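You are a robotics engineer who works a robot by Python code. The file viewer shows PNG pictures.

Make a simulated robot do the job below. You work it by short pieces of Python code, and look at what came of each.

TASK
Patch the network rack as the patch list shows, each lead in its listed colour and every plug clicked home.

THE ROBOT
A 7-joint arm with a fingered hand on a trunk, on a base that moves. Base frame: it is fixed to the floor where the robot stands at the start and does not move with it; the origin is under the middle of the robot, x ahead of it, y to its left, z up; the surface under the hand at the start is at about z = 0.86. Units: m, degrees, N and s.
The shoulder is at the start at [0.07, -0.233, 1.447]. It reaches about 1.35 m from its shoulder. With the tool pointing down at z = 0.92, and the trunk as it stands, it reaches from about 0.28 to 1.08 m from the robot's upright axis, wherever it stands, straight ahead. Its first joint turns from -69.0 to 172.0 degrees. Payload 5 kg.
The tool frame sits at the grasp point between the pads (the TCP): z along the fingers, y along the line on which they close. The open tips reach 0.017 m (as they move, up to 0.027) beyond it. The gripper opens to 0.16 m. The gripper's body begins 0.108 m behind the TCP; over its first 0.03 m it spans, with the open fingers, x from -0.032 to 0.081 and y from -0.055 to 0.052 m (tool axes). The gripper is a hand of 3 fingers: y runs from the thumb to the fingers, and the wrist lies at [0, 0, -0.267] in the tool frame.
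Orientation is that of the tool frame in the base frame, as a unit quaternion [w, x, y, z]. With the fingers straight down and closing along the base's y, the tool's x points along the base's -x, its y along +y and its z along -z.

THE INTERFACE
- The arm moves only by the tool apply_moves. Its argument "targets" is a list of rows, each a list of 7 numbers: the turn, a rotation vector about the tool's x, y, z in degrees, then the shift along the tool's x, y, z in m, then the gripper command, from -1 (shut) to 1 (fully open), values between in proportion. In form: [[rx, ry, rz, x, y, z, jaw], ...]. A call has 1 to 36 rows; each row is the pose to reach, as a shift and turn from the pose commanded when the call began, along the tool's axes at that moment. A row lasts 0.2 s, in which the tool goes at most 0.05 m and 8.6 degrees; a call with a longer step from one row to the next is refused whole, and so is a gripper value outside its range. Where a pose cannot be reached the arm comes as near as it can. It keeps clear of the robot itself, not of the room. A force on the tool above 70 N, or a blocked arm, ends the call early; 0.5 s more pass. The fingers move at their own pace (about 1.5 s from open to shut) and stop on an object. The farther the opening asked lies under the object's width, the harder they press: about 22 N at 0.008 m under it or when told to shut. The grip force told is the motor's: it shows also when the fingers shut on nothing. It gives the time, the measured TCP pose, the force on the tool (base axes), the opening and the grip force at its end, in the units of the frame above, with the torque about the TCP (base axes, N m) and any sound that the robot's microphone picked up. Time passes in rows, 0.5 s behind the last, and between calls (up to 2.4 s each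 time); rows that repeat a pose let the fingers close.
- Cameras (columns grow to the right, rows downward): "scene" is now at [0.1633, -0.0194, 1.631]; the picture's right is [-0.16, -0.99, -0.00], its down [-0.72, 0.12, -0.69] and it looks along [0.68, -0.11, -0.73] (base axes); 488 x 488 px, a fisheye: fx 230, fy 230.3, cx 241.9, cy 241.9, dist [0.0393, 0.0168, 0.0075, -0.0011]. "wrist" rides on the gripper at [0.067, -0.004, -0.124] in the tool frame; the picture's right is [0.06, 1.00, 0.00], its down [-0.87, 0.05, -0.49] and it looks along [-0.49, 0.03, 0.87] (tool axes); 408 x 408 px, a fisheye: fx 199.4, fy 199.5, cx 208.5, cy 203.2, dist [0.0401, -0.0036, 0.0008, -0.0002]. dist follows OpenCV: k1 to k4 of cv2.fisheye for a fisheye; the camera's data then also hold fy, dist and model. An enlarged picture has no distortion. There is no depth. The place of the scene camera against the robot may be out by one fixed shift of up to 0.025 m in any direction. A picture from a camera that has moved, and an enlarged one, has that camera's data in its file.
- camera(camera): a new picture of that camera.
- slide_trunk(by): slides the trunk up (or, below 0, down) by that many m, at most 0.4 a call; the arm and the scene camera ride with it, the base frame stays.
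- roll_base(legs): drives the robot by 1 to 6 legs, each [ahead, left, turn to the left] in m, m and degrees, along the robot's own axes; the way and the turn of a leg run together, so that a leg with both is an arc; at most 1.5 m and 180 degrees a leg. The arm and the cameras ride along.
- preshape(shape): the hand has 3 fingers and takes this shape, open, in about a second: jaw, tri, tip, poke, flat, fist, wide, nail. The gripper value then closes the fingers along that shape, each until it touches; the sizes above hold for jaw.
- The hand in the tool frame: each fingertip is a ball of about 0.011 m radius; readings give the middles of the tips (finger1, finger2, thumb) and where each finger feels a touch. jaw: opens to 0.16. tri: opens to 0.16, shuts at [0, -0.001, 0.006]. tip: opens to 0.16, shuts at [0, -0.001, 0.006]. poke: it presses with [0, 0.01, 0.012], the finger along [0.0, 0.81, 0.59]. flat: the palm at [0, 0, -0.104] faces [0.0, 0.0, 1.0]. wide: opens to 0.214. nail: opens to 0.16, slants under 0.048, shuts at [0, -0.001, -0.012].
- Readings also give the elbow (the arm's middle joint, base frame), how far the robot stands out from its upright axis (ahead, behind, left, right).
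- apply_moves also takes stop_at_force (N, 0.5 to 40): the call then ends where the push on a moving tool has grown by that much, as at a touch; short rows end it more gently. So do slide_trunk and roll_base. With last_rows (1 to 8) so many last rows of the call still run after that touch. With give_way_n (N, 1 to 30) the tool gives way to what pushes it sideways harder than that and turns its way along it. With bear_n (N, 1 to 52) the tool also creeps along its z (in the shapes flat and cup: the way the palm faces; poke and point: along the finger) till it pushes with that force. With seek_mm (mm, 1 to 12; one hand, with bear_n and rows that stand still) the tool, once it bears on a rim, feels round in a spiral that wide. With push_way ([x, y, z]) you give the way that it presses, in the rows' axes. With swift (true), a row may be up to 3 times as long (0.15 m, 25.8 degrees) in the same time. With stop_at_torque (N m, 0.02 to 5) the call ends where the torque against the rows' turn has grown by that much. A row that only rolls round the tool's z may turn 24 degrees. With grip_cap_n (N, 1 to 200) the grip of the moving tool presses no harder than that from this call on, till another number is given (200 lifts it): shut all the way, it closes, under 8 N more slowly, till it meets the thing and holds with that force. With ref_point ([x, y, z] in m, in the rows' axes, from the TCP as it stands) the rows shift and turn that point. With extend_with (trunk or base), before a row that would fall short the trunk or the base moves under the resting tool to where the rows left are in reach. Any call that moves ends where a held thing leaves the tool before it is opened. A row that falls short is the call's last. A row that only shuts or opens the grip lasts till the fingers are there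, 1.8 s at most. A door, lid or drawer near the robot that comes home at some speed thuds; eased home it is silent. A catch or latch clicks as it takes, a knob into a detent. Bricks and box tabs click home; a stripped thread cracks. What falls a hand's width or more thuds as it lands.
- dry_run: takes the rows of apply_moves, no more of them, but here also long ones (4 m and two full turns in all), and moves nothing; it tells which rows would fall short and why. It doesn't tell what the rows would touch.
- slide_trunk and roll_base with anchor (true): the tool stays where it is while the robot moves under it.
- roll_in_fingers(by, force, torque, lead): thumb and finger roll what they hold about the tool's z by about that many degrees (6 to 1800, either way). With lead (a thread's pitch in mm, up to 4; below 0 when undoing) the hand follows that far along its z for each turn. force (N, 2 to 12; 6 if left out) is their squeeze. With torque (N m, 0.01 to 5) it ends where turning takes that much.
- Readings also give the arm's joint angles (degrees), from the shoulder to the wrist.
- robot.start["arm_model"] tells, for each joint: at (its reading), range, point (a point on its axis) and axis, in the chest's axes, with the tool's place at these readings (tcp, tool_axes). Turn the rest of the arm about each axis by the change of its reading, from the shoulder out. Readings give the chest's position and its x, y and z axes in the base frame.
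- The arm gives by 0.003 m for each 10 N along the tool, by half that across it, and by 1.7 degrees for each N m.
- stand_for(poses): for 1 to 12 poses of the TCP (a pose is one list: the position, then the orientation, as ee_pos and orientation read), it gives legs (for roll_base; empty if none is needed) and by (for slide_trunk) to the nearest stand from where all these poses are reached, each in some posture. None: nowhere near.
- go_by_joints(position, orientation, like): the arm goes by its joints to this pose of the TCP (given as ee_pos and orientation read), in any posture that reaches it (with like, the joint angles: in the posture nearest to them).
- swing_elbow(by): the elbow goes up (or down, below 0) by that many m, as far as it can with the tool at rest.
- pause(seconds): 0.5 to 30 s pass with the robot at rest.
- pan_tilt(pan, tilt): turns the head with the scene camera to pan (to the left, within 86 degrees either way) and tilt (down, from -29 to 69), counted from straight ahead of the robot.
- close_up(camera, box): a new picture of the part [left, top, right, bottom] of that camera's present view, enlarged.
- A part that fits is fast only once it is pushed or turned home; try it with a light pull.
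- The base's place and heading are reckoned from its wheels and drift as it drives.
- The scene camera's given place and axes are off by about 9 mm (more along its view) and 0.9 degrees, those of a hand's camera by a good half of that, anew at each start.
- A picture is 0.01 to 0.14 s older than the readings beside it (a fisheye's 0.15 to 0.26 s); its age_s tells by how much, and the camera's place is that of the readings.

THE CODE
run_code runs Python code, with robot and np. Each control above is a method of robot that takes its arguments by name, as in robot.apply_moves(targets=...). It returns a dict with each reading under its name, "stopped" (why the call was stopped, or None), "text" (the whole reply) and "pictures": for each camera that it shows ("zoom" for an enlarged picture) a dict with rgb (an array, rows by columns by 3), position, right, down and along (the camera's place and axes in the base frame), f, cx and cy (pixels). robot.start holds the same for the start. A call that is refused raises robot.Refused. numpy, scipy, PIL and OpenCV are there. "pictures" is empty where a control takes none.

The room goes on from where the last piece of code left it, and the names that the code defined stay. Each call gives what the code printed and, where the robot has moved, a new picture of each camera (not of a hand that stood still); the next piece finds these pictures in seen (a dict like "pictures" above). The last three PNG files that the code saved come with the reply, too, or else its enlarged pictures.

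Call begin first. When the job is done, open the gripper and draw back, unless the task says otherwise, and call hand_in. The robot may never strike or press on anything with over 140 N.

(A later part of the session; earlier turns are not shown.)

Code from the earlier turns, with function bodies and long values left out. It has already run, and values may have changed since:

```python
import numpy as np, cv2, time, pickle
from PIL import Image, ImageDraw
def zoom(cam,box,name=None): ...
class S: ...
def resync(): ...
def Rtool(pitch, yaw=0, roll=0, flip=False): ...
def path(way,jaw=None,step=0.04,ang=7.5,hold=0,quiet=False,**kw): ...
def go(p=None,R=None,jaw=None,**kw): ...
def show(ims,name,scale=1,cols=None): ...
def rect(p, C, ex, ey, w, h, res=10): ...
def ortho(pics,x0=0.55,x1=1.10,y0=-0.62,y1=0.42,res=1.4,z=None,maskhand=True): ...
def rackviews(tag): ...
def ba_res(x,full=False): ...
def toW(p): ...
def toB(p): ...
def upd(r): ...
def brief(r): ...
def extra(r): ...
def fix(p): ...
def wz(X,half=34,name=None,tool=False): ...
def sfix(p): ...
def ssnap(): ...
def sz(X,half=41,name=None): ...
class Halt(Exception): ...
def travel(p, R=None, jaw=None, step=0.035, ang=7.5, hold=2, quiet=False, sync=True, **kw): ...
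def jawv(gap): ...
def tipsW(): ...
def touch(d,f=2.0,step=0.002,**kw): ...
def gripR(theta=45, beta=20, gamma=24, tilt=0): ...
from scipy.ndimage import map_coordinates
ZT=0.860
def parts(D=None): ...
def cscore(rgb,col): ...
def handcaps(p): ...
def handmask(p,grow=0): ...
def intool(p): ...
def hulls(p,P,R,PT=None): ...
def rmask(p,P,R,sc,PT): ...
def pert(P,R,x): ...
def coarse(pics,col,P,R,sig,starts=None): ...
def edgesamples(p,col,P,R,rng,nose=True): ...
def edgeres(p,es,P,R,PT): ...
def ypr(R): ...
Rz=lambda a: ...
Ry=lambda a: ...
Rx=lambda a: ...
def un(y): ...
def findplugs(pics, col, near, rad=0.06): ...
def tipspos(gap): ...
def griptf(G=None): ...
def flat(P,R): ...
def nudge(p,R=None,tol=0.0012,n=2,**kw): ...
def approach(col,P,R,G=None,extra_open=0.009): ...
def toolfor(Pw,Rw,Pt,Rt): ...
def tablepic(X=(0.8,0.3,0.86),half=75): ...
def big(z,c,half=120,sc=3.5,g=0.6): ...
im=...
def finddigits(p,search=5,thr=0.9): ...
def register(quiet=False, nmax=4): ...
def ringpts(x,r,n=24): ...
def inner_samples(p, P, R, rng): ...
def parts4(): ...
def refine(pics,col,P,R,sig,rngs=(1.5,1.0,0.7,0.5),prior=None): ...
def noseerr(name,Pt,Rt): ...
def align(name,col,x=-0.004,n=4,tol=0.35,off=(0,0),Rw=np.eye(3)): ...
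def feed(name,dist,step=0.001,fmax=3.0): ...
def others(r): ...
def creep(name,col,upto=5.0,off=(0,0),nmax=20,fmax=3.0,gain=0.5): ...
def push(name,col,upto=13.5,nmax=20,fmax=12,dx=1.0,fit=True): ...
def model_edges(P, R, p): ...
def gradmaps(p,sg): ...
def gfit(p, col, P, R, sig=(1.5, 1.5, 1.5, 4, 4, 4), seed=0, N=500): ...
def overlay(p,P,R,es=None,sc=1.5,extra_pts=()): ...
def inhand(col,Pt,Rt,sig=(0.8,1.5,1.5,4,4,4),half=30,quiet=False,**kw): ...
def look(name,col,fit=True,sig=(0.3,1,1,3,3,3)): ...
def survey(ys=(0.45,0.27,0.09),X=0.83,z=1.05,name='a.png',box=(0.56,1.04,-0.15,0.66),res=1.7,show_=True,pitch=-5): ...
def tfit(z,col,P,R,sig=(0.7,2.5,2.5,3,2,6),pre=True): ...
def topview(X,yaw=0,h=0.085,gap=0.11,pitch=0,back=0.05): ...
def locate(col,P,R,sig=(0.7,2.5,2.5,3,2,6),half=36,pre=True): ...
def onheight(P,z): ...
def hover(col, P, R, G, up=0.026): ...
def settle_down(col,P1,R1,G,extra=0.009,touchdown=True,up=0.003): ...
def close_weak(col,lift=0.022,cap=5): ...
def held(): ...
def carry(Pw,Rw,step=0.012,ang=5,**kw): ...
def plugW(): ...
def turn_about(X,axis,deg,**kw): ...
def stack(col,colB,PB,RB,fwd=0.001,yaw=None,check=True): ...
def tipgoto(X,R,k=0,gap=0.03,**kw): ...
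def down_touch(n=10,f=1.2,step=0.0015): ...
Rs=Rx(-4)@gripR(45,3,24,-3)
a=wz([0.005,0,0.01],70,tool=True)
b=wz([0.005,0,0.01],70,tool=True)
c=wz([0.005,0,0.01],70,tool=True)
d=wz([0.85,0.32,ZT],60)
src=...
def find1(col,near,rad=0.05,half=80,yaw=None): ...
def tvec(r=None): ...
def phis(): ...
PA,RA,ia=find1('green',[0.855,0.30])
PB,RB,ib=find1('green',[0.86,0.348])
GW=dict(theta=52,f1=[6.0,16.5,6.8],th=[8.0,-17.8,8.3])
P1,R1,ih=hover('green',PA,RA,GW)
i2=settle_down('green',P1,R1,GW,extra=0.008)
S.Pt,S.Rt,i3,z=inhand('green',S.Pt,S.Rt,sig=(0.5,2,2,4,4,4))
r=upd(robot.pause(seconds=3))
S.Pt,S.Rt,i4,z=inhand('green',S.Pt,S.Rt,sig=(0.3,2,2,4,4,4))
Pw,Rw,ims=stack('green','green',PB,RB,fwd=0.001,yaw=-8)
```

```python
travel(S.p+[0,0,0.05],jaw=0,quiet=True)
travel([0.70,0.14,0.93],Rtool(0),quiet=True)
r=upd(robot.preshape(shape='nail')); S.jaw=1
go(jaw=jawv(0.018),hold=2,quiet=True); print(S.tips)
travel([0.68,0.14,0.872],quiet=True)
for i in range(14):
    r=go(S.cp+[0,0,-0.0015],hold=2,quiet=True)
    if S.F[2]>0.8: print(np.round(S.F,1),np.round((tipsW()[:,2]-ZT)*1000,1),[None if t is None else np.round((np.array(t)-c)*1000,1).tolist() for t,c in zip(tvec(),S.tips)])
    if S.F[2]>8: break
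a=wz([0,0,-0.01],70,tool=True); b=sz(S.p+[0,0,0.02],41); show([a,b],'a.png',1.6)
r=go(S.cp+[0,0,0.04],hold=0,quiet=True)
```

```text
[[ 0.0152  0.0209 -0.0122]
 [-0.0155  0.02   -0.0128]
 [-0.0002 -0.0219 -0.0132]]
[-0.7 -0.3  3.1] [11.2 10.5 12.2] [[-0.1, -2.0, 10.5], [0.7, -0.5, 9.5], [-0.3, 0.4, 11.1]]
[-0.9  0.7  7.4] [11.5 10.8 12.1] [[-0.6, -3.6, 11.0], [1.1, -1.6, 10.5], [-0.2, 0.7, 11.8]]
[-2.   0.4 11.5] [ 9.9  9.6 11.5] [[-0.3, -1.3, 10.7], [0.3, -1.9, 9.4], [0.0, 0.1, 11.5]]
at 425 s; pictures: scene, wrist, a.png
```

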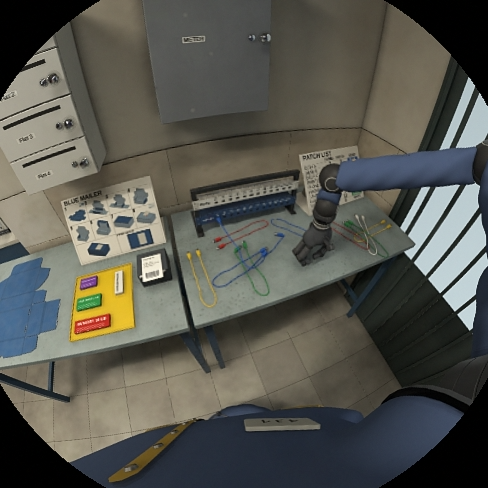

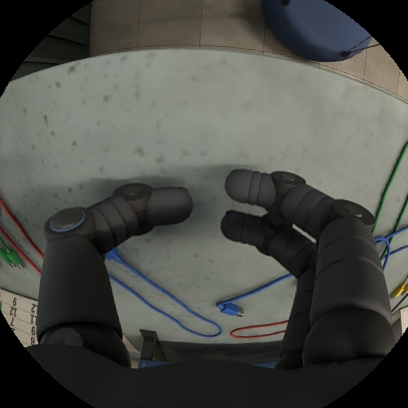

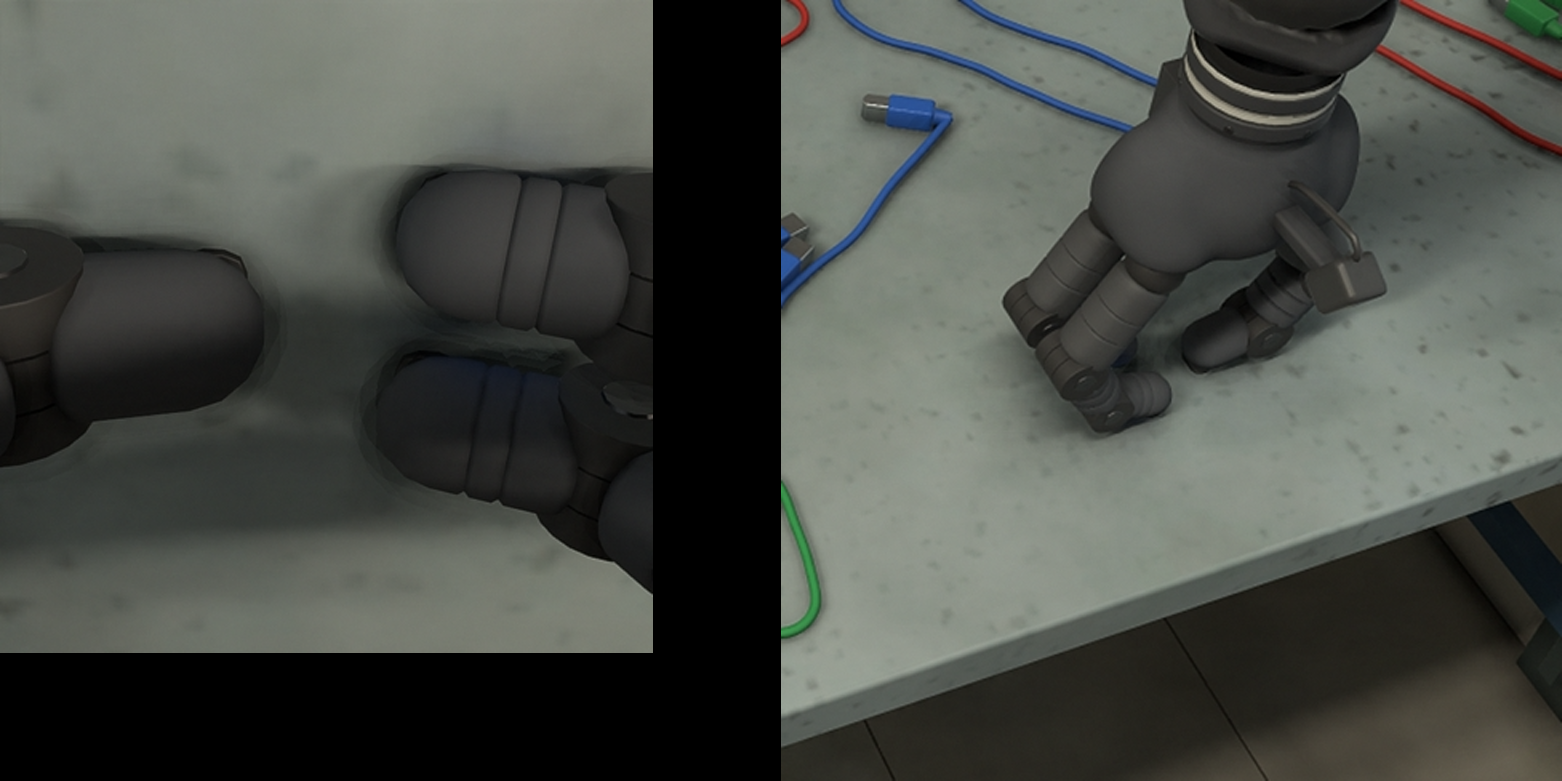

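```python
_=survey(ys=(0.17,0.35),X=0.83,z=1.02,box=(0.58,1.0,-0.03,0.62),res=2.2,pitch=0)
```

```text
at 429 s; pictures: scene, wrist, a.png
```

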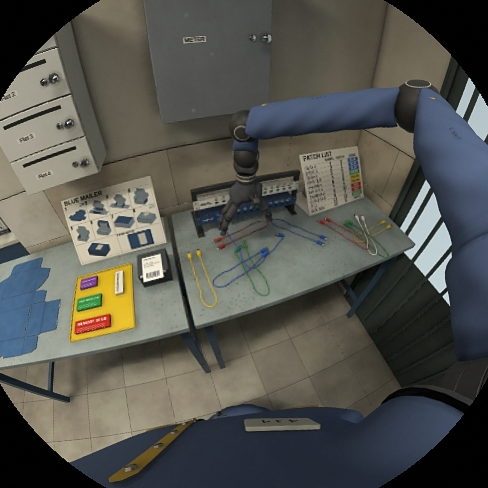

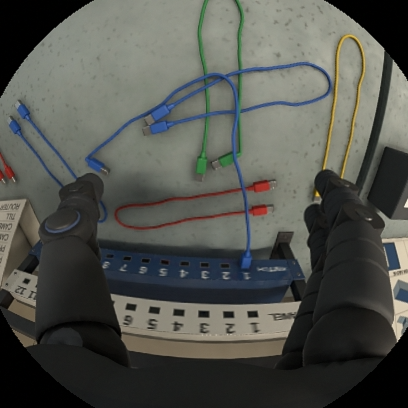

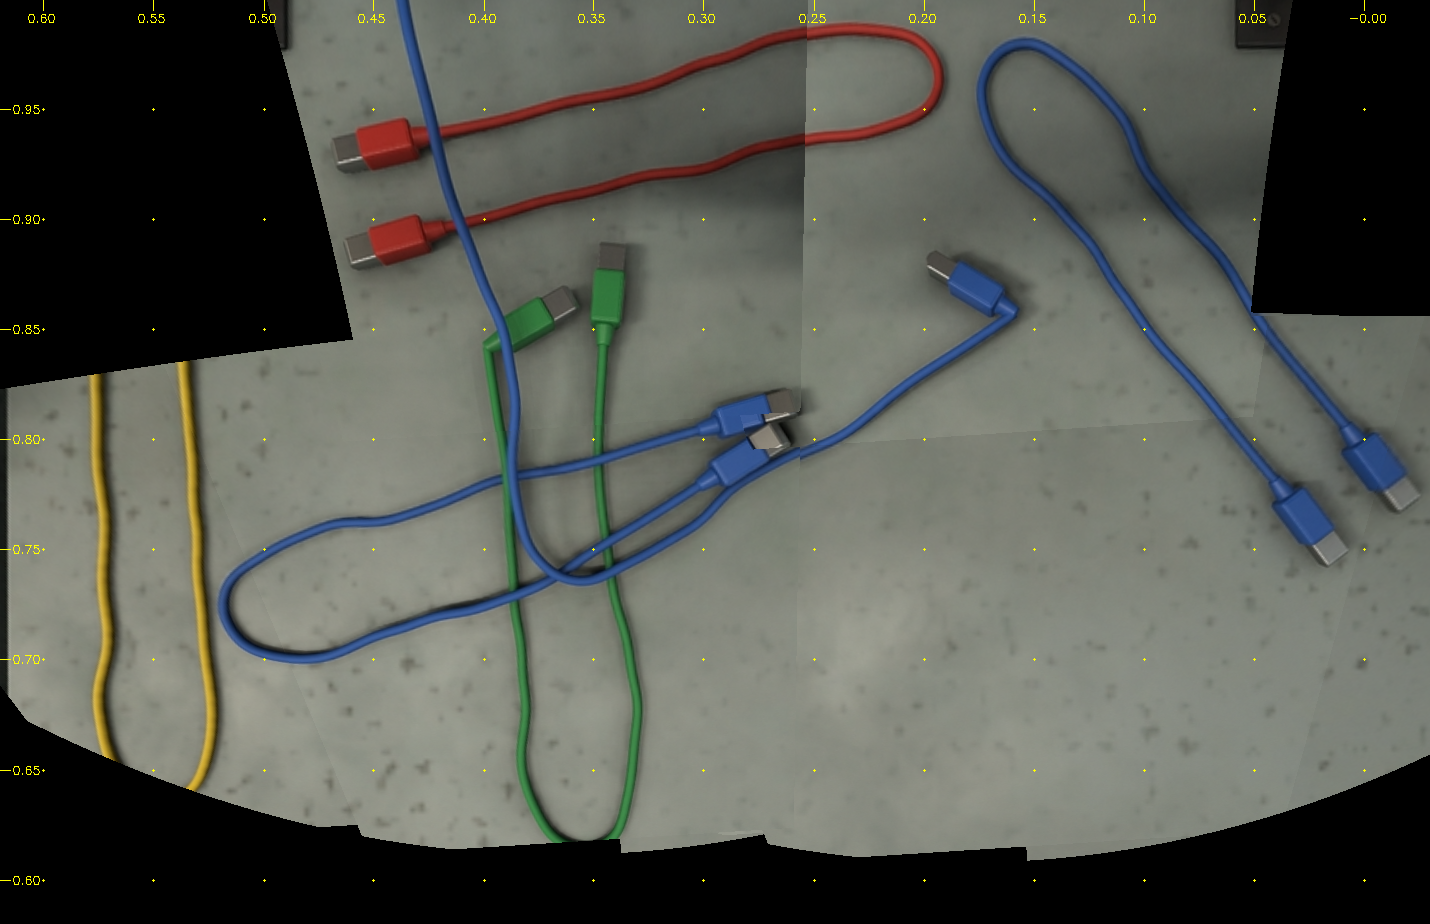

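```python
topview([0.868,0.178],30,gap=0.12)
z1=wz([0.868,0.178,0.866],36)
best=None
for roll in (0,45,90,-45):
    P,R,sc=coarse([z1],'blue',np.array([0.862,0.168,0.867]),Rz(58)@Rx(roll),(3,3,0.7,10,2,8)); P,R,inf=gfit(z1,'blue',P,R,(0.7,1,1,6,2,3)); print(roll,P,ypr(R),inf['q'],inf['score'])
    if best is None or inf['score']>best[0]: best=(inf['score'],P,R)
_,P,R=best
show([overlay(z1,P,R),sz(P,30)],'a.png')
```

```text
0 [0.8613 0.1655 0.8666] [56.4  3.7 -2.1] 0.4776959409463075 78.72429106795146
45 [0.8614 0.1657 0.8657] [57.6 -1.1 83.3] 0.6565441259792429 102.02695717717434
90 [0.8614 0.166  0.8661] [58.2 -6.4 91.3] 0.6446350121557539 101.98125892304024
-45 [0.8596 0.1667 0.8666] [ 58.5  -0.8 -36.6] 0.3475029203324674 61.09101339444776
at 431 s; pictures: scene, wrist, a.png
```

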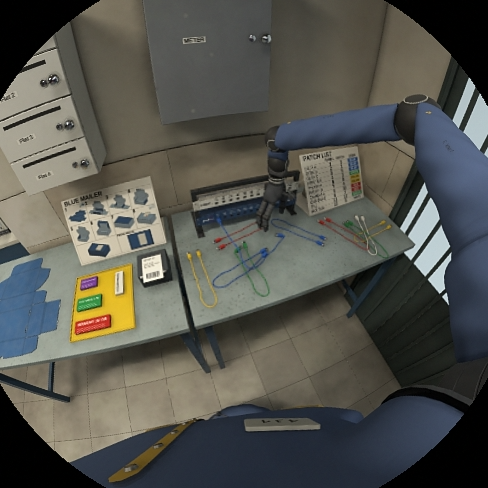

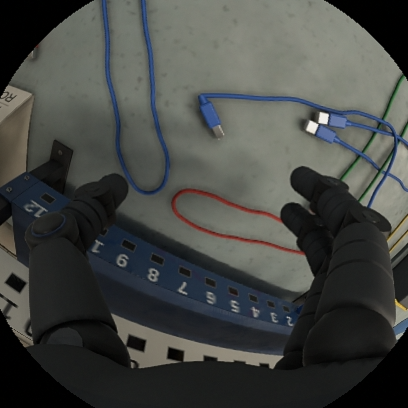

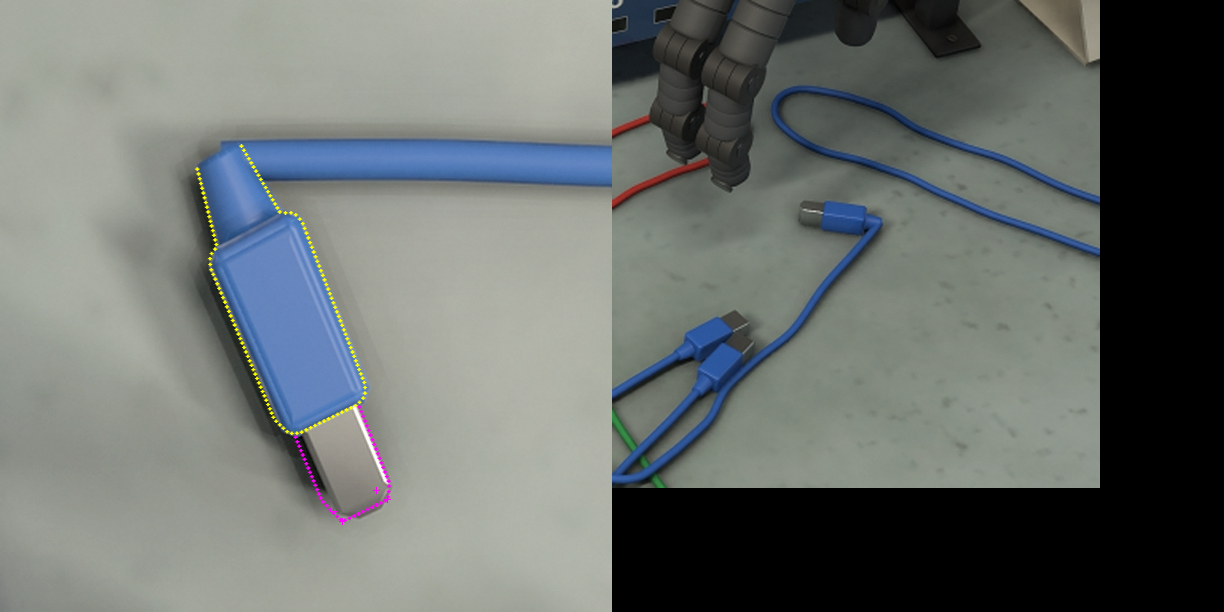

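```python
r=upd(robot.preshape(shape='tip')); S.jaw=1
src=r'''
def locate_any(col,near,yaw,rolls=(0,90),half=36,ysig=10):
    z=wz([near[0],near[1],ZT+0.006],half); best=None
    for roll in rolls:
        P0=np.array([near[0],near[1],ZT+0.0065+0.001*(roll==90)])-Rz(yaw)@[0.012,0,0]
        if col!='white': P,R,sc=coarse([z],col,P0,Rz(yaw)@Rx(roll),(4,4,0.7,5,2,ysig))
        else: P,R,_=gfit(z,col,P0,Rz(yaw)@Rx(roll),(0.7,3,3,4,ysig if roll else 2,2 if roll else ysig))
        P,R,inf=gfit(z,col,P,R,(0.7,1,1,4,2,2.5))
        if best is None or inf['q']>best[0]: best=(inf['q'],P,R)
    q,P,R=best; print('plug',P,'ypr',ypr(R),'q %.2f'%q); return P,R,overlay(z,P,R,sc=1.1)
def tipover(P,yaw,side=-1):
    Rl=Rz(yaw); Rs=Rl@gripR(50,0,24,-2); C=np.array([P[0],P[1],ZT])+Rl@[0.011,0,0]
    tipgoto(C+Rl@[0,side*0.002,0.05],Rs,gap=0.025); nudge(C+Rl@[0,side*0.002,0.033]-Rs@tipspos(0.025)[0],Rs)
    ok=down_touch(10,1.2); print(ok,brief(S.r),extra(S.r))
    path([(S.cp+Rl@[0,side*0.010,0.0015],None),(S.cp+Rl@[0,side*0.02,0.0005],None)],step=0.003,hold=1)
    go(S.cp+[0,0,0.03],step=0.01,quiet=True)
'''
open('h28.py','w').write(src); exec(src)
tipover(P,58)
topview([0.872,0.172],30,gap=0.12)
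P,R,im=locate_any('blue',[0.878,0.168],55); show([im],'a.png')
```

```text
True p=[0.892  0.1592 0.8941] F=[-0.3 -0.5  2.5] M=[0.06 0.07 0.02] gap=0.0243 g=0.0 elbY=-0.13 stop=None ['touch: [[0.0215, 0.0211, 0.0177], -, -]']
p=[0.9068 0.1496 0.8968] F=[-0.1 -1.   0.2] M=[0.03 0.01 0.  ] gap=0.0240 g=0.1 elbY=-0.12 stop=None []
plug [0.8604 0.1651 0.8643] ypr [57.3  0.7 -0.8] q 0.47
at 444 s; pictures: scene, wrist, a.png
```

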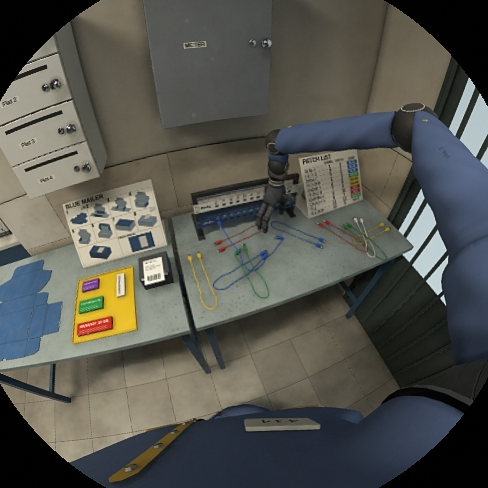

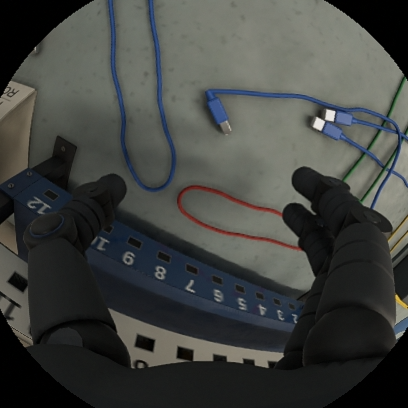

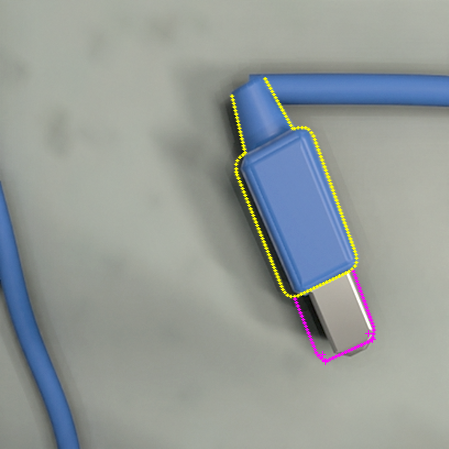

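```python
src=r'''
def tipover(P,yaw,hgt=0.0185,dist=0.022):
    Rl=Rz(yaw); Rs=Rl@gripR(50,0,24,-2); C=np.array([P[0],P[1],ZT])+Rl@[0.012,0,0]; g=0.04
    tipgoto(C+Rl@[0,0.02,0.05],Rs,gap=g); nudge(C+Rl@[0,0.02,hgt+0.008]-Rs@tipspos(g)[0],Rs); nudge(C+Rl@[0,0.02,hgt]-Rs@tipspos(g)[0],Rs)
    r=path([(S.cp+Rl@[0,-0.005,0],None),(S.cp+Rl@[0,-0.005-dist*0.6,0.003],None),(S.cp+Rl@[0,-0.005-dist,0.004],None)],step=0.003,hold=1)
    go(S.cp+Rl@[0,0.003,0.03],step=0.01,quiet=True)
def locate_any(col,near,yaw=None,rad=0.04):
    z=wz([near[0],near[1],ZT],70); c=findplugs(z,col,near,rad); P0,y=c[0]
    if yaw is not None and abs((y-yaw+180)%360-180)>90: P0=P0+Rz(y)@[0.022,0,0]; y+=180
    z=wz(P0+Rz(y)@[0.013,0,0],36); best=None
    for roll in (0,90):
        P,R,sc=coarse([z],col,P0,Rz(y)@Rx(roll),(3,2,0.7,3,3,4)); P,R,inf=gfit(z,col,P,R,(0.7,1,1,4,2,2.5))
        if best is None or inf['q']>best[0]: best=(inf['q'],P,R)
    q,P,R=best; print('plug',P,'ypr',ypr(R),'q %.2f'%q); return onheight(P,ZT+0.0065+0.001*(abs(ypr(R)[2])>45)),R,overlay(z,P,R,sc=1.1)
def findplugs(p,col,near,rad=0.06):
    res=2.0; out=[]
    im,ok=rect(p,[near[0],near[1],ZT+0.008],[0,-1,0],[-1,0,0],rad*2000,rad*2000,res)
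    m=((cscore(im,col)>0.5)&ok).astype(np.uint8)
    mo=cv2.morphologyEx(m,cv2.MORPH_OPEN,cv2.getStructuringElement(cv2.MORPH_ELLIPSE,(21,21)))
    n,lab,st,cen=cv2.connectedComponentsWithStats(mo)
    for k in range(1,n):
        if st[k,4]<500: continue
        ys,xs=np.nonzero(lab==k); w,v=np.linalg.eigh(np.cov(xs,ys)); d=v[:,1]; c=cen[k]
        def sup(sg):
            nr=np.array([-d[1],d[0]]); pts=np.array([c+sg*d*s*res+nr*o*res for s in range(15,22) for o in range(-3,4)])
            return map_coordinates(m.astype(float),[pts[:,1],pts[:,0]],order=1).mean()
        if sup(1)>sup(-1): d=-d
        X=np.array([near[0]-(c[1]-m.shape[0]//2)/res/1000,near[1]-(c[0]-m.shape[1]//2)/res/1000,ZT+0.0062]); dW=np.array([-d[1],-d[0],0])
        out.append((X-dW*0.011,float(np.degrees(np.arctan2(dW[1],dW[0])))))
    out.sort(key=lambda o:np.linalg.norm((o[0]+Rz(o[1])@[0.011,0,0])[:2]-np.array(near[:2])))
    return out
'''
open('h28.py','w').write(src); exec(src)
tipover(np.array([0.8614,0.1657,0.866]),58)
topview([0.875,0.168],30,gap=0.12)
P,R,im=locate_any('blue',[0.88,0.168],55); show([im],'a.png')
```

```text
p=[0.8978 0.1498 0.8873] F=[-1.8  1.7  5. ] M=[-0.05 -0.05  0.01] gap=0.0394 g=0.0 elbY=-0.12 stop=None ['touch: [-, -, [0.006, -0.0364, 0.0196]]']
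plug [0.8717 0.1559 0.8662] ypr [22.8 -1.  89.9] q 0.63
at 457 s; pictures: scene, wrist, a.png
```

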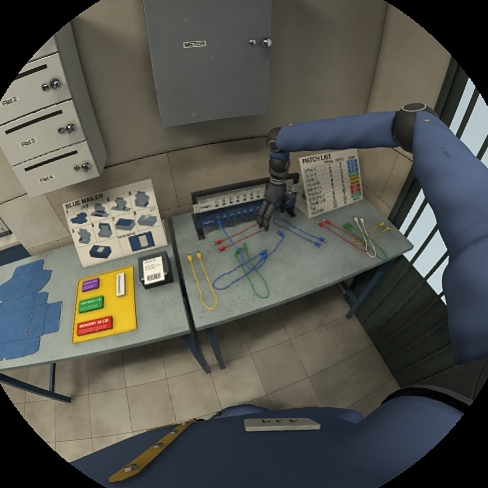

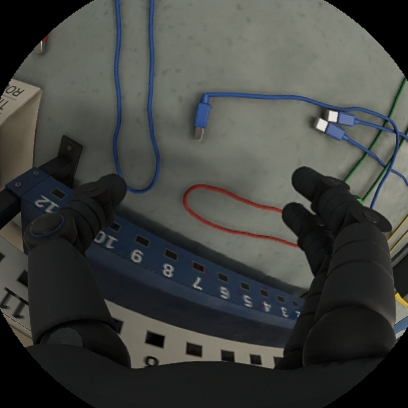

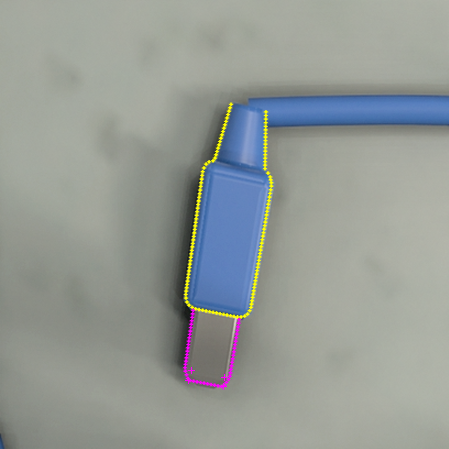

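```python
src=r'''
TH_OPEN=np.array([-0.0005,-0.0915,0.005])
def sweep(pts,yaw=0,roll=12,hgt=0.0145,step=0.006,pitch=0):
    # the thumb of the open hand as a pusher along the table
    R=Rtool(pitch,yaw=yaw)@Rx(-roll)
    if (R@[0,1,0])[2]<0: R=Rtool(pitch,yaw=yaw)@Rx(roll)
    tp=lambda xy,h: np.array([xy[0],xy[1],ZT+h])-R@TH_OPEN
    if S.p[2]<ZT+0.06: travel([S.p[0],S.p[1],ZT+0.07],quiet=True,hold=0)
    travel(tp(pts[0],0.06),R,jaw=1,quiet=True); nudge(tp(pts[0],0.028),R)
    go(tp(pts[0],hgt+0.004),step=0.005,hold=1,quiet=True); ok=down_touch(7,1.0); z0=S.cp[2]+0.0012; off=S.cp-tp(pts[0],0); off[2]+=0.0012
    print(' sweep: tip',np.round(tipsW()[2],4),ok,extra(S.r))
    r=path([(tp(q,0)+off,None) for q in pts[1:]],step=step,hold=1,quiet=True); print(' end',brief(r),extra(r))
    go(S.cp+[0,0,0.045],step=0.012,quiet=True)
def lookdown(near,yaw=0,half=90,res=3.0,rad=0.11,name='a.png',h=0.13):
    topview(near,yaw,h=h,gap=0.16,back=0.045)
    pics=[fix(zoom('wrist',b)) for b in ([60,20,220,180],[190,20,350,180],[128,50,288,210],[128,130,288,290])]
    im=ortho(pics,near[0]-rad,near[0]+rad,near[1]-rad*1.4,near[1]+rad*1.4,res)
    if name: Image.fromarray(im).save(name)
    return im
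'''
open('h29.py','w').write(src); exec(src)
sweep([(0.824,0.365),(0.830,0.335),(0.838,0.325)])
_=lookdown([0.85,0.31])
```

```text
sweep: tip [0.8248 0.3636 0.8711] True ['touch: [-, -, [-0.0009, -0.1002, 0.0143]]']
 end p=[0.8369 0.4112 0.8952] F=[-0.3  0.4  2.7] M=[-0.14  0.03 -0.08] gap=0.1592 g=0.0 elbY=0.04 stop=None ['touch: [-, -, [-0.0009, -0.0996, 0.0143]]']
at 471 s; pictures: scene, wrist, a.png
```

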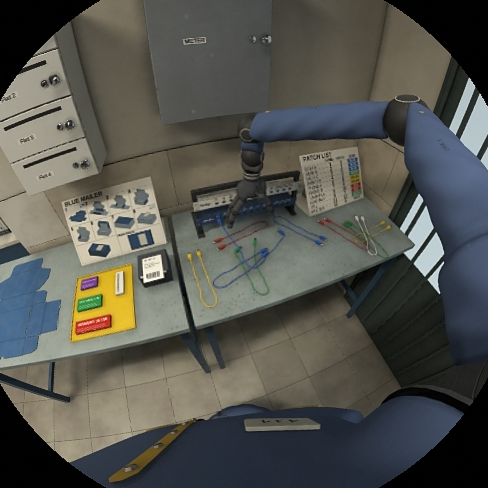

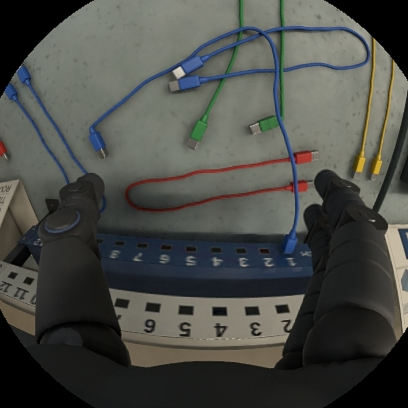

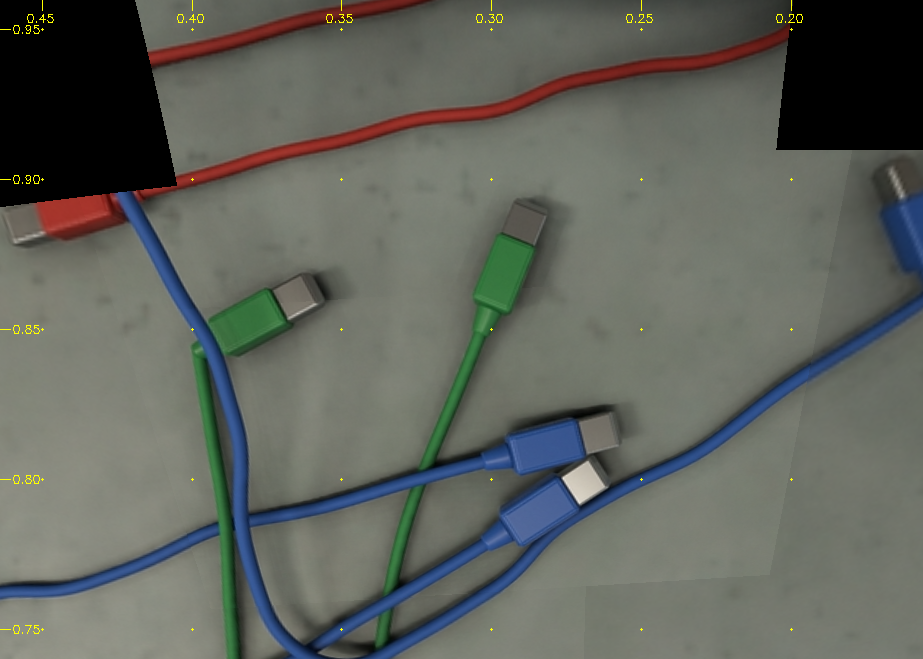

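```python
src=r'''
def nailtips(gap): return np.array([[0.015,gap/2+0.0105,-0.012],[-0.015,gap/2+0.0105,-0.012],[0,-gap/2-0.0115,-0.013]])
def shape(s):
    if S.r['shape']!=s: upd(robot.preshape(shape=s)); S.jaw=1
def nail_approach(col,P,R,dt=0.008,turn=0,flip=False,gap=0.024):
    Rl=Rz(ypr(R)[0]); Rw=Rl@Rtool(0,yaw=turn,flip=flip)
    if S.p[2]<ZT+0.05: travel([S.p[0],S.p[1],ZT+0.06],quiet=True,hold=0)
    tgt=lambda P,h: np.array([P[0],P[1],ZT+h])+Rl@[dt,0,0]
    travel(tgt(P,0.06),Rw,quiet=True); shape('nail'); travel(tgt(P,0.025),Rw,jaw=jawv(0.045),quiet=True)
    P1,R1,im0=locate(col,P,R,sig=(0.7,2,2,3,2,3)); P1=onheight(P1,P[2])
    resync(); go(tgt(P1,0.016),Rw,jaw=jawv(gap),hold=2,step=0.01,quiet=True); go(tgt(P1,0.003),step=0.004,hold=2,quiet=True)
    Pt,Rt,im,z=inhand(col,S.R.T@(P1-S.p),S.R.T@R1,sig=(0.5,2,2,2,2,2),half=40,quiet=True); Pw=onheight(S.p+S.R@Pt,P[2]); Rw2=S.R@Rt
    d=tgt(Pw,0)-S.p; d[2]=0; print(' mend',np.round(d*1000,1),'q %.2f'%S.fit['q']); go(S.cp+np.clip(d,-0.004,0.004),hold=1,quiet=True)
    ok=down_touch(7,2.0); print(' down',ok,brief(S.r),extra(S.r),np.round((tipsW()[:,2]-ZT)*1000,1))
    S.Pt,S.Rt,im,z=inhand(col,S.R.T@(Pw-S.p),S.R.T@Rw2,sig=(0.5,2,2,2,2,2),half=40); return [im0,im]
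def rels(): return [None if t is None else np.round((np.array(t)-c)*1000,1).tolist() for t,c in zip(tvec(),S.tips)]
'''
open('h30.py','w').write(src); exec(src)
P,R,im=locate_any('green',[0.868,0.295],-22)
ims=nail_approach('green',P,R,dt=0.008)
show(ims,'a.png')
```

```text
plug [0.8573 0.3008 0.8658] ypr [-22.2   2.1   1.1] q 0.56
plug [0.8586 0.3024 0.8664] ypr [-22.3   0.2   1.2] q 0.52 n 207
 mend [1.5 2.3 0. ] q 0.59
 down True p=[0.8641 0.299  0.8587] F=[-0.5 -0.4  2.5] M=[-0.01  0.01  0.01] gap=0.0245 g=0.1 elbY=0.04 stop=None ['touch: [-, [-0.0172, 0.018, -0.0006], [-0.0003, -0.0234, -0.0015]]'] [11.  10.9 11.5]
plug W [0.8571 0.3018 0.8675] ypr [-22.1   1.9   0.1] q 0.58 n 202 
 tips in plug [[-7.7, 24.5, 3.3], [22.4, 22.6, 4.1], [6.5, -23.5, 4.3]]
at 480 s; pictures: scene, wrist, a.png
```

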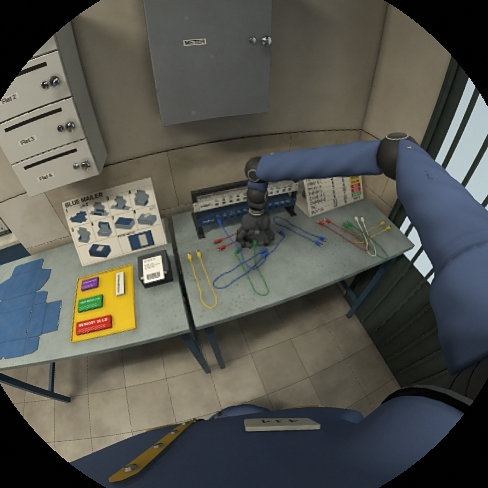

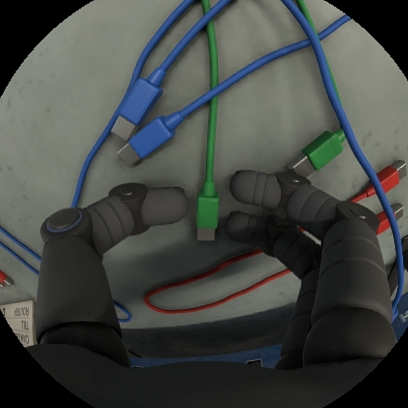

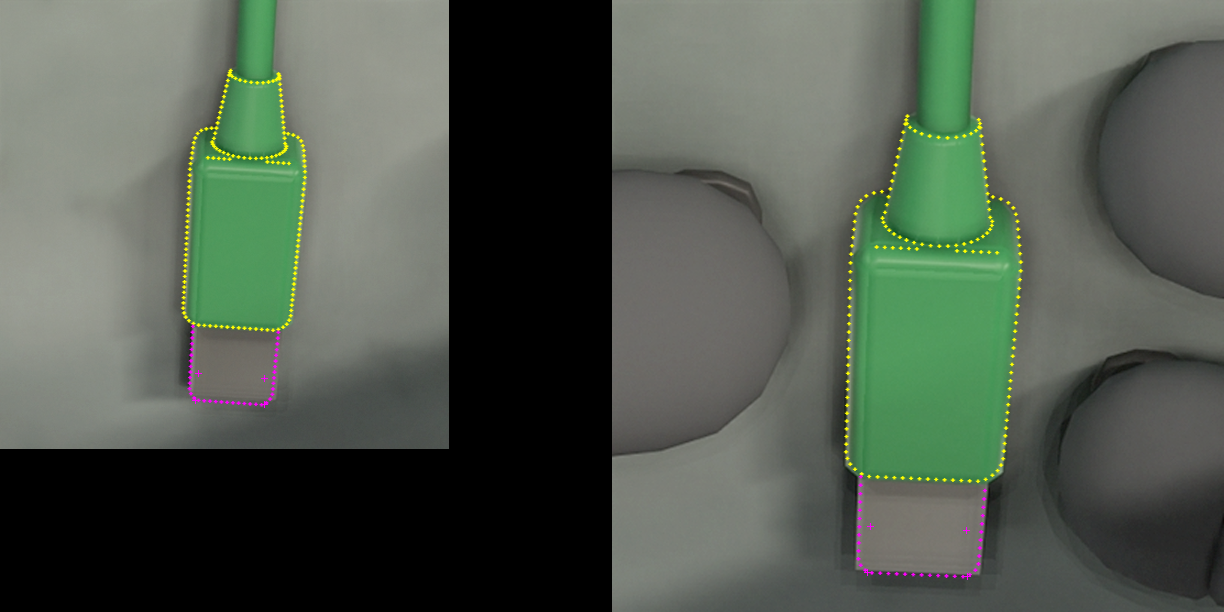

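```python
r=go(jaw=-1,hold=3,grip_cap_n=10); print(rels())
r=go(S.cp+[0,0,0.025],step=0.007,hold=2); print(rels())
S.Pt,S.Rt,i3,z=inhand('green',S.Pt,S.Rt,sig=(0.5,2,2,4,4,4),half=40)
r=upd(robot.pause(seconds=10)); print(brief(r),rels())
S.Pt,S.Rt,i4,z=inhand('green',S.Pt,S.Rt,sig=(0.5,2,2,4,4,4),half=40)
show([i3,i4,sz(S.p,30)],'a.png')
```

```text
p=[0.8642 0.2992 0.8585] F=[-0.1  0.2  2.2] M=[ 0.01 -0.04  0.03] gap=0.0094 g=9.8 elbY=0.04 stop=None ['touch: [[0.0143, 0.0045, -0.0082], [-0.015, 0.0088, -0.0082], [-0.0006, -0.0066, -0.0135]]']
[[-0.4, -8.5, 3.6], [0.0, -4.5, 4.2], [0.0, 10.3, 0.4]]
p=[0.8642 0.2982 0.8837] F=[ 0.1  0.  -0.1] M=[0.01 0.02 0.02] gap=0.0081 g=10.3 elbY=0.04 stop=None ['touch: [[0.0141, 0.0036, -0.0086], [-0.0146, 0.0061, -0.0129], [-0.0008, -0.0081, -0.0121]]']
[[-0.6, -8.2, 3.5], [0.4, -7.2, -0.5], [0.0, 7.2, 2.1]]
plug W [0.8575 0.3014 0.8926] ypr [-25.9   1.2  -2.2] q 0.54 n 106 
 tips in plug [[-8.0, 10.8, 3.5], [21.5, 14.0, 4.5], [9.0, -15.4, 4.8]]
p=[0.8643 0.2983 0.884 ] F=[-0.1  0.1 -0.3] M=[-0.02  0.    0.02] gap=0.0080 g=10.1 elbY=0.04 stop=None [[-0.9, -8.1, 3.0], [0.7, -8.1, -0.4], [-1.2, 8.2, 1.6]]
plug W [0.8575 0.3014 0.8931] ypr [-25.9   0.5  -2.1] q 0.56 n 106 
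 tips in plug [[-7.9, 10.9, 3.5], [21.7, 14.1, 4.1], [9.1, -15.3, 4.6]]
at 495 s; pictures: scene, wrist, a.png
```

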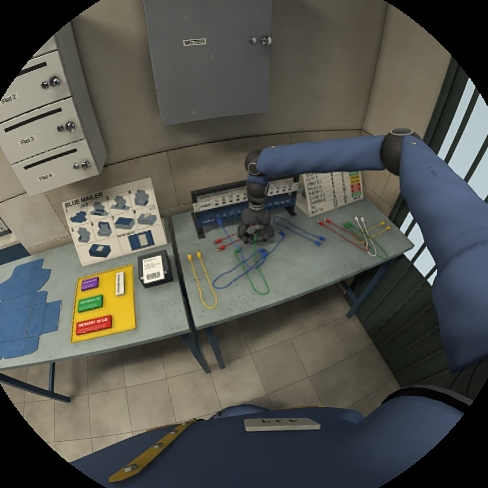

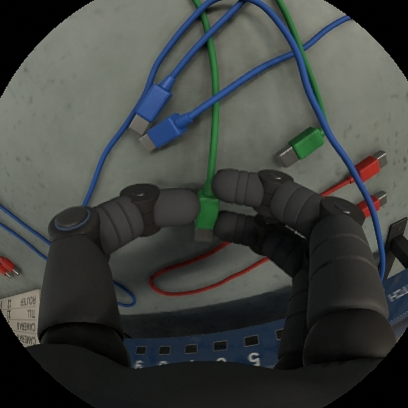

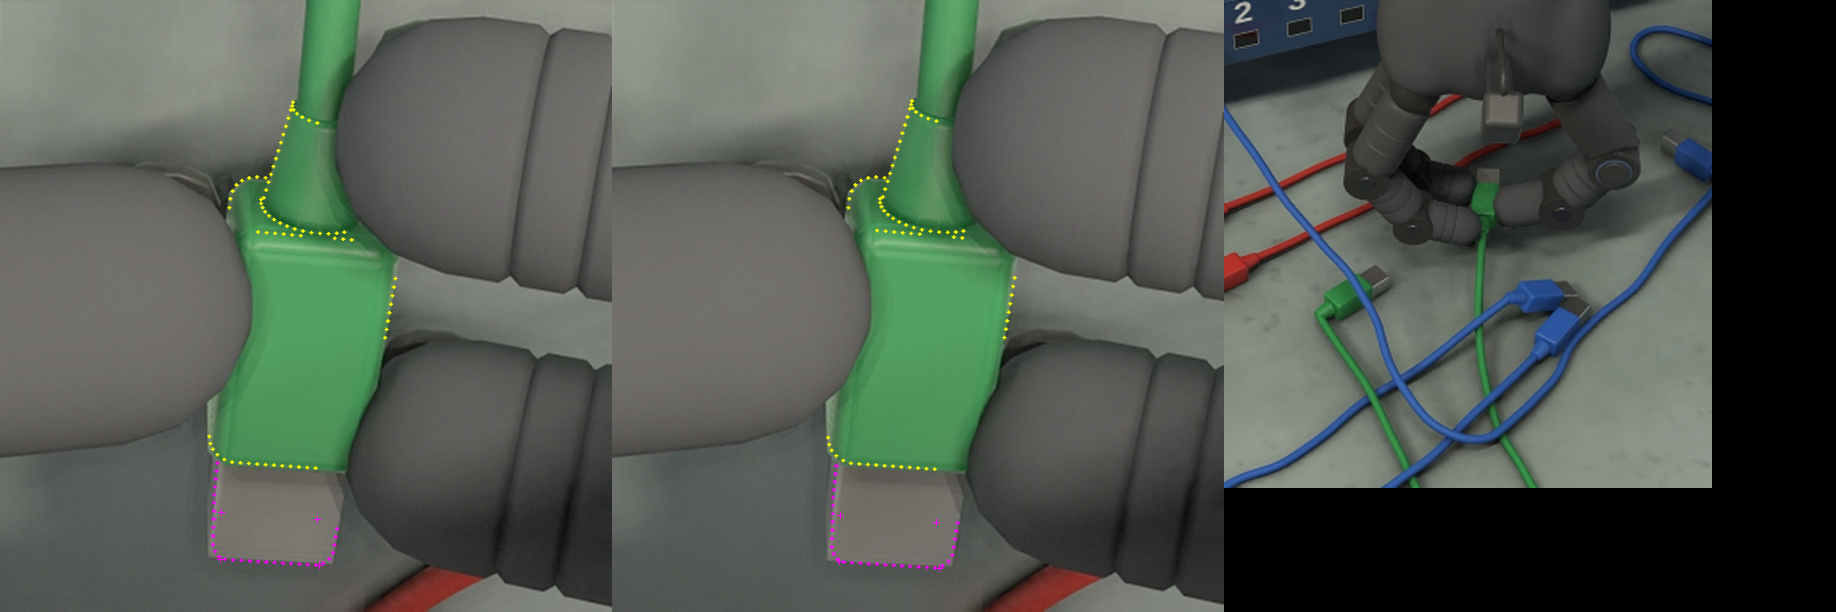

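```python
src=r'''
def nail_put(gap=0.024,up=0.035):
    Pw,Rw=plugW(); d=ZT+0.0065-Pw[2]
    if d<-0.004: go(S.cp+[0,0,d+0.004],step=0.008,hold=1,quiet=True)
    down_touch(8,1.0); go(jaw=jawv(gap),hold=2,quiet=True); go(S.cp+[0,0,up],step=0.012,quiet=True)
'''
open('h31.py','w').write(src); exec(src)
nail_put(); go(S.cp+[0,0,0.03],quiet=True); shape('tip')
topview([0.88,0.16],20,gap=0.12)
P,R,im=locate_any('blue',[0.882,0.16],23)
GS=dict(theta=50,f1=[9.0,15.5,5.8],th=[10.0,-16.8,7.5])
gp,gR,gap=griptf(GS); Rl=Rz(ypr(R)[0])
P1,R1,ih=hover('blue',P,R,GS)
resync(); go(P1+Rl@gp+[0,0,0.014],Rl@gR,jaw=jawv(gap+0.009),hold=2,step=0.01,quiet=True); go(P1+Rl@gp+[0,0,0.003],step=0.003,hold=1,quiet=True); print(down_touch(7,1.5),extra(S.r))
S.Pt,S.Rt,i2,z=inhand('blue',S.R.T@(P1-S.p),S.R.T@R1,sig=(0.3,2,2,3,3,3))
show([im,ih,i2],'a.png')
```

```text
plug [0.8705 0.1562 0.8655] ypr [22.7  0.8 91.1] q 0.67
plug [0.8706 0.157  0.8677] ypr [22.6 -0.3 91.7] q 0.57 n 166
 hover shift [0.  0.7 0.4]
True ['touch: [-, -, [0.0068, -0.0217, 0.0196]]']
plug W [0.8704 0.1562 0.868 ] ypr [22.6  0.1 91.1] q 0.56 n 148 
 tips in plug [[12.2, 7.8, -19.8], [30.2, 28.1, -7.0], [10.1, 7.1, 21.0]]
at 511 s; pictures: scene, wrist, a.png
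```

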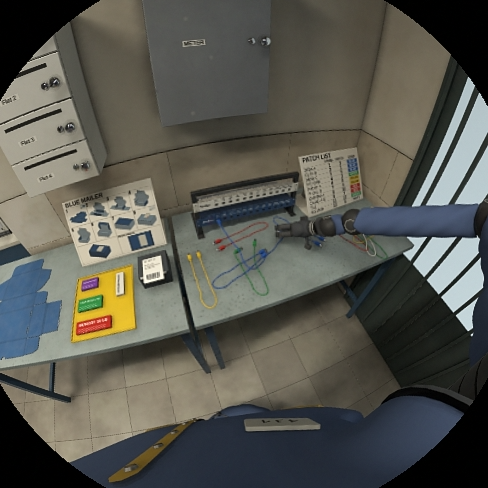

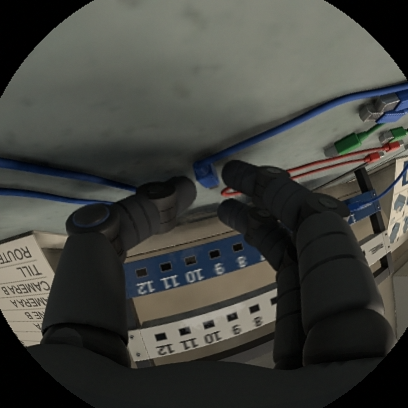

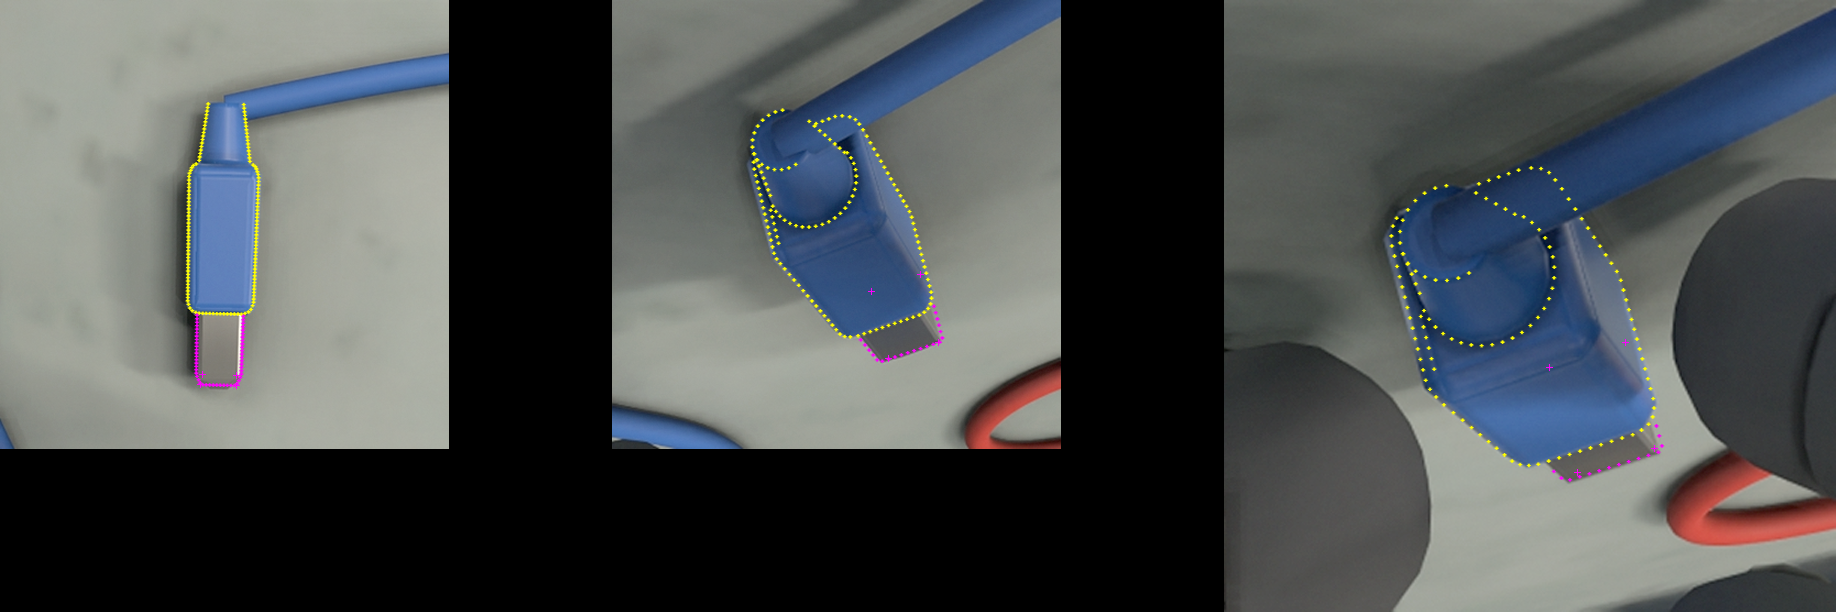

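```python
src=r'''
def rollover(col,P,R,flip=False,off=0.0045,dist=0.022,f=2.0):
    yaw=ypr(R)[0]; Rl=Rz(yaw); sg=1 if flip else -1
    Rw=Rtool(0,yaw=yaw,flip=flip)@Rx(-12)
    if (Rw@[0,1,0])[2]<0: Rw=Rtool(0,yaw=yaw,flip=flip)@Rx(12)
    C=np.array([P[0],P[1],ZT])+Rl@[0.013,sg*off,0]; tp=lambda h: C+[0,0,h]-Rw@TH_OPEN
    if S.p[2]<ZT+0.06: travel([S.p[0],S.p[1],ZT+0.07],quiet=True,hold=0)
    travel(tp(0.07),Rw,jaw=1,quiet=True); nudge(tp(0.045),Rw,tol=0.001,n=2)
    z=wz(P+Rl@[0.012,0,0],40); z.pop('tips'); P1,R1,inf=gfit(z,col,P,R,(0.5,1.5,1.5,2,2,2)); P1=onheight(P1,P[2]); d=P1-P; print(' shift',np.round(d*1000,1),inf['q'])
    if inf['q']>0.4: C=C+d
    resync(); go(tp(0.029),step=0.005,hold=1,quiet=True); ok=down_touch(8,f,0.001); print(' press',ok,np.round(Rl.T@(tipsW()[2]-P)*1000,1),rels(),S.F)
    a=wz(P+Rl@[0.012,0,0],40)
    r=go(S.cp+Rl@[0,sg*dist*0.5,0],step=0.002,hold=1,quiet=True); print(brief(r),rels()); b=wz(P+Rl@[0.012,0,0],40)
    r=go(S.cp+Rl@[0,sg*dist*0.5,-0.001],step=0.002,hold=1,quiet=True); print(brief(r),rels()); c=wz(P+Rl@[0.012,0,0],40)
    go(S.cp+[0,0,0.04],step=0.01,quiet=True); return [a,b,c]
'''
open('h32.py','w').write(src); exec(src)
go(S.cp+[0,0,0.03],step=0.01,quiet=True)
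ims=rollover('blue',P,R)
topview([0.887,0.15],20,gap=0.12)
P,R,im=locate_any('blue',[0.887,0.15],23); show(ims+[im],'a.png')
```

```text
shift [-0.7 -0.1  0. ] 0.4818688293118524
 press True [13.2 -3.8 16.2] [None, None, [-0.4, -1.7, 9.3]] [-0.7736  0.1684  2.75  ]
p=[0.8541 0.229  0.9079] F=[-0.  -1.   2.2] M=[-0.18 -0.08 -0.01] gap=0.1599 g=0.1 elbY=-0.00 stop=None [None, None, [-0.6, 5.1, 8.8]]
p=[0.8563 0.2181 0.9064] F=[ 1.   0.1 -0.2] M=[-0.02  0.   -0.03] gap=0.1599 g=0.0 elbY=-0.01 stop=None [None, None, None]
plug [0.8744 0.1482 0.8676] ypr [ 21.3  -0.6 -20.3] q 0.53
at 528 s; pictures: scene, wrist, a.png
```

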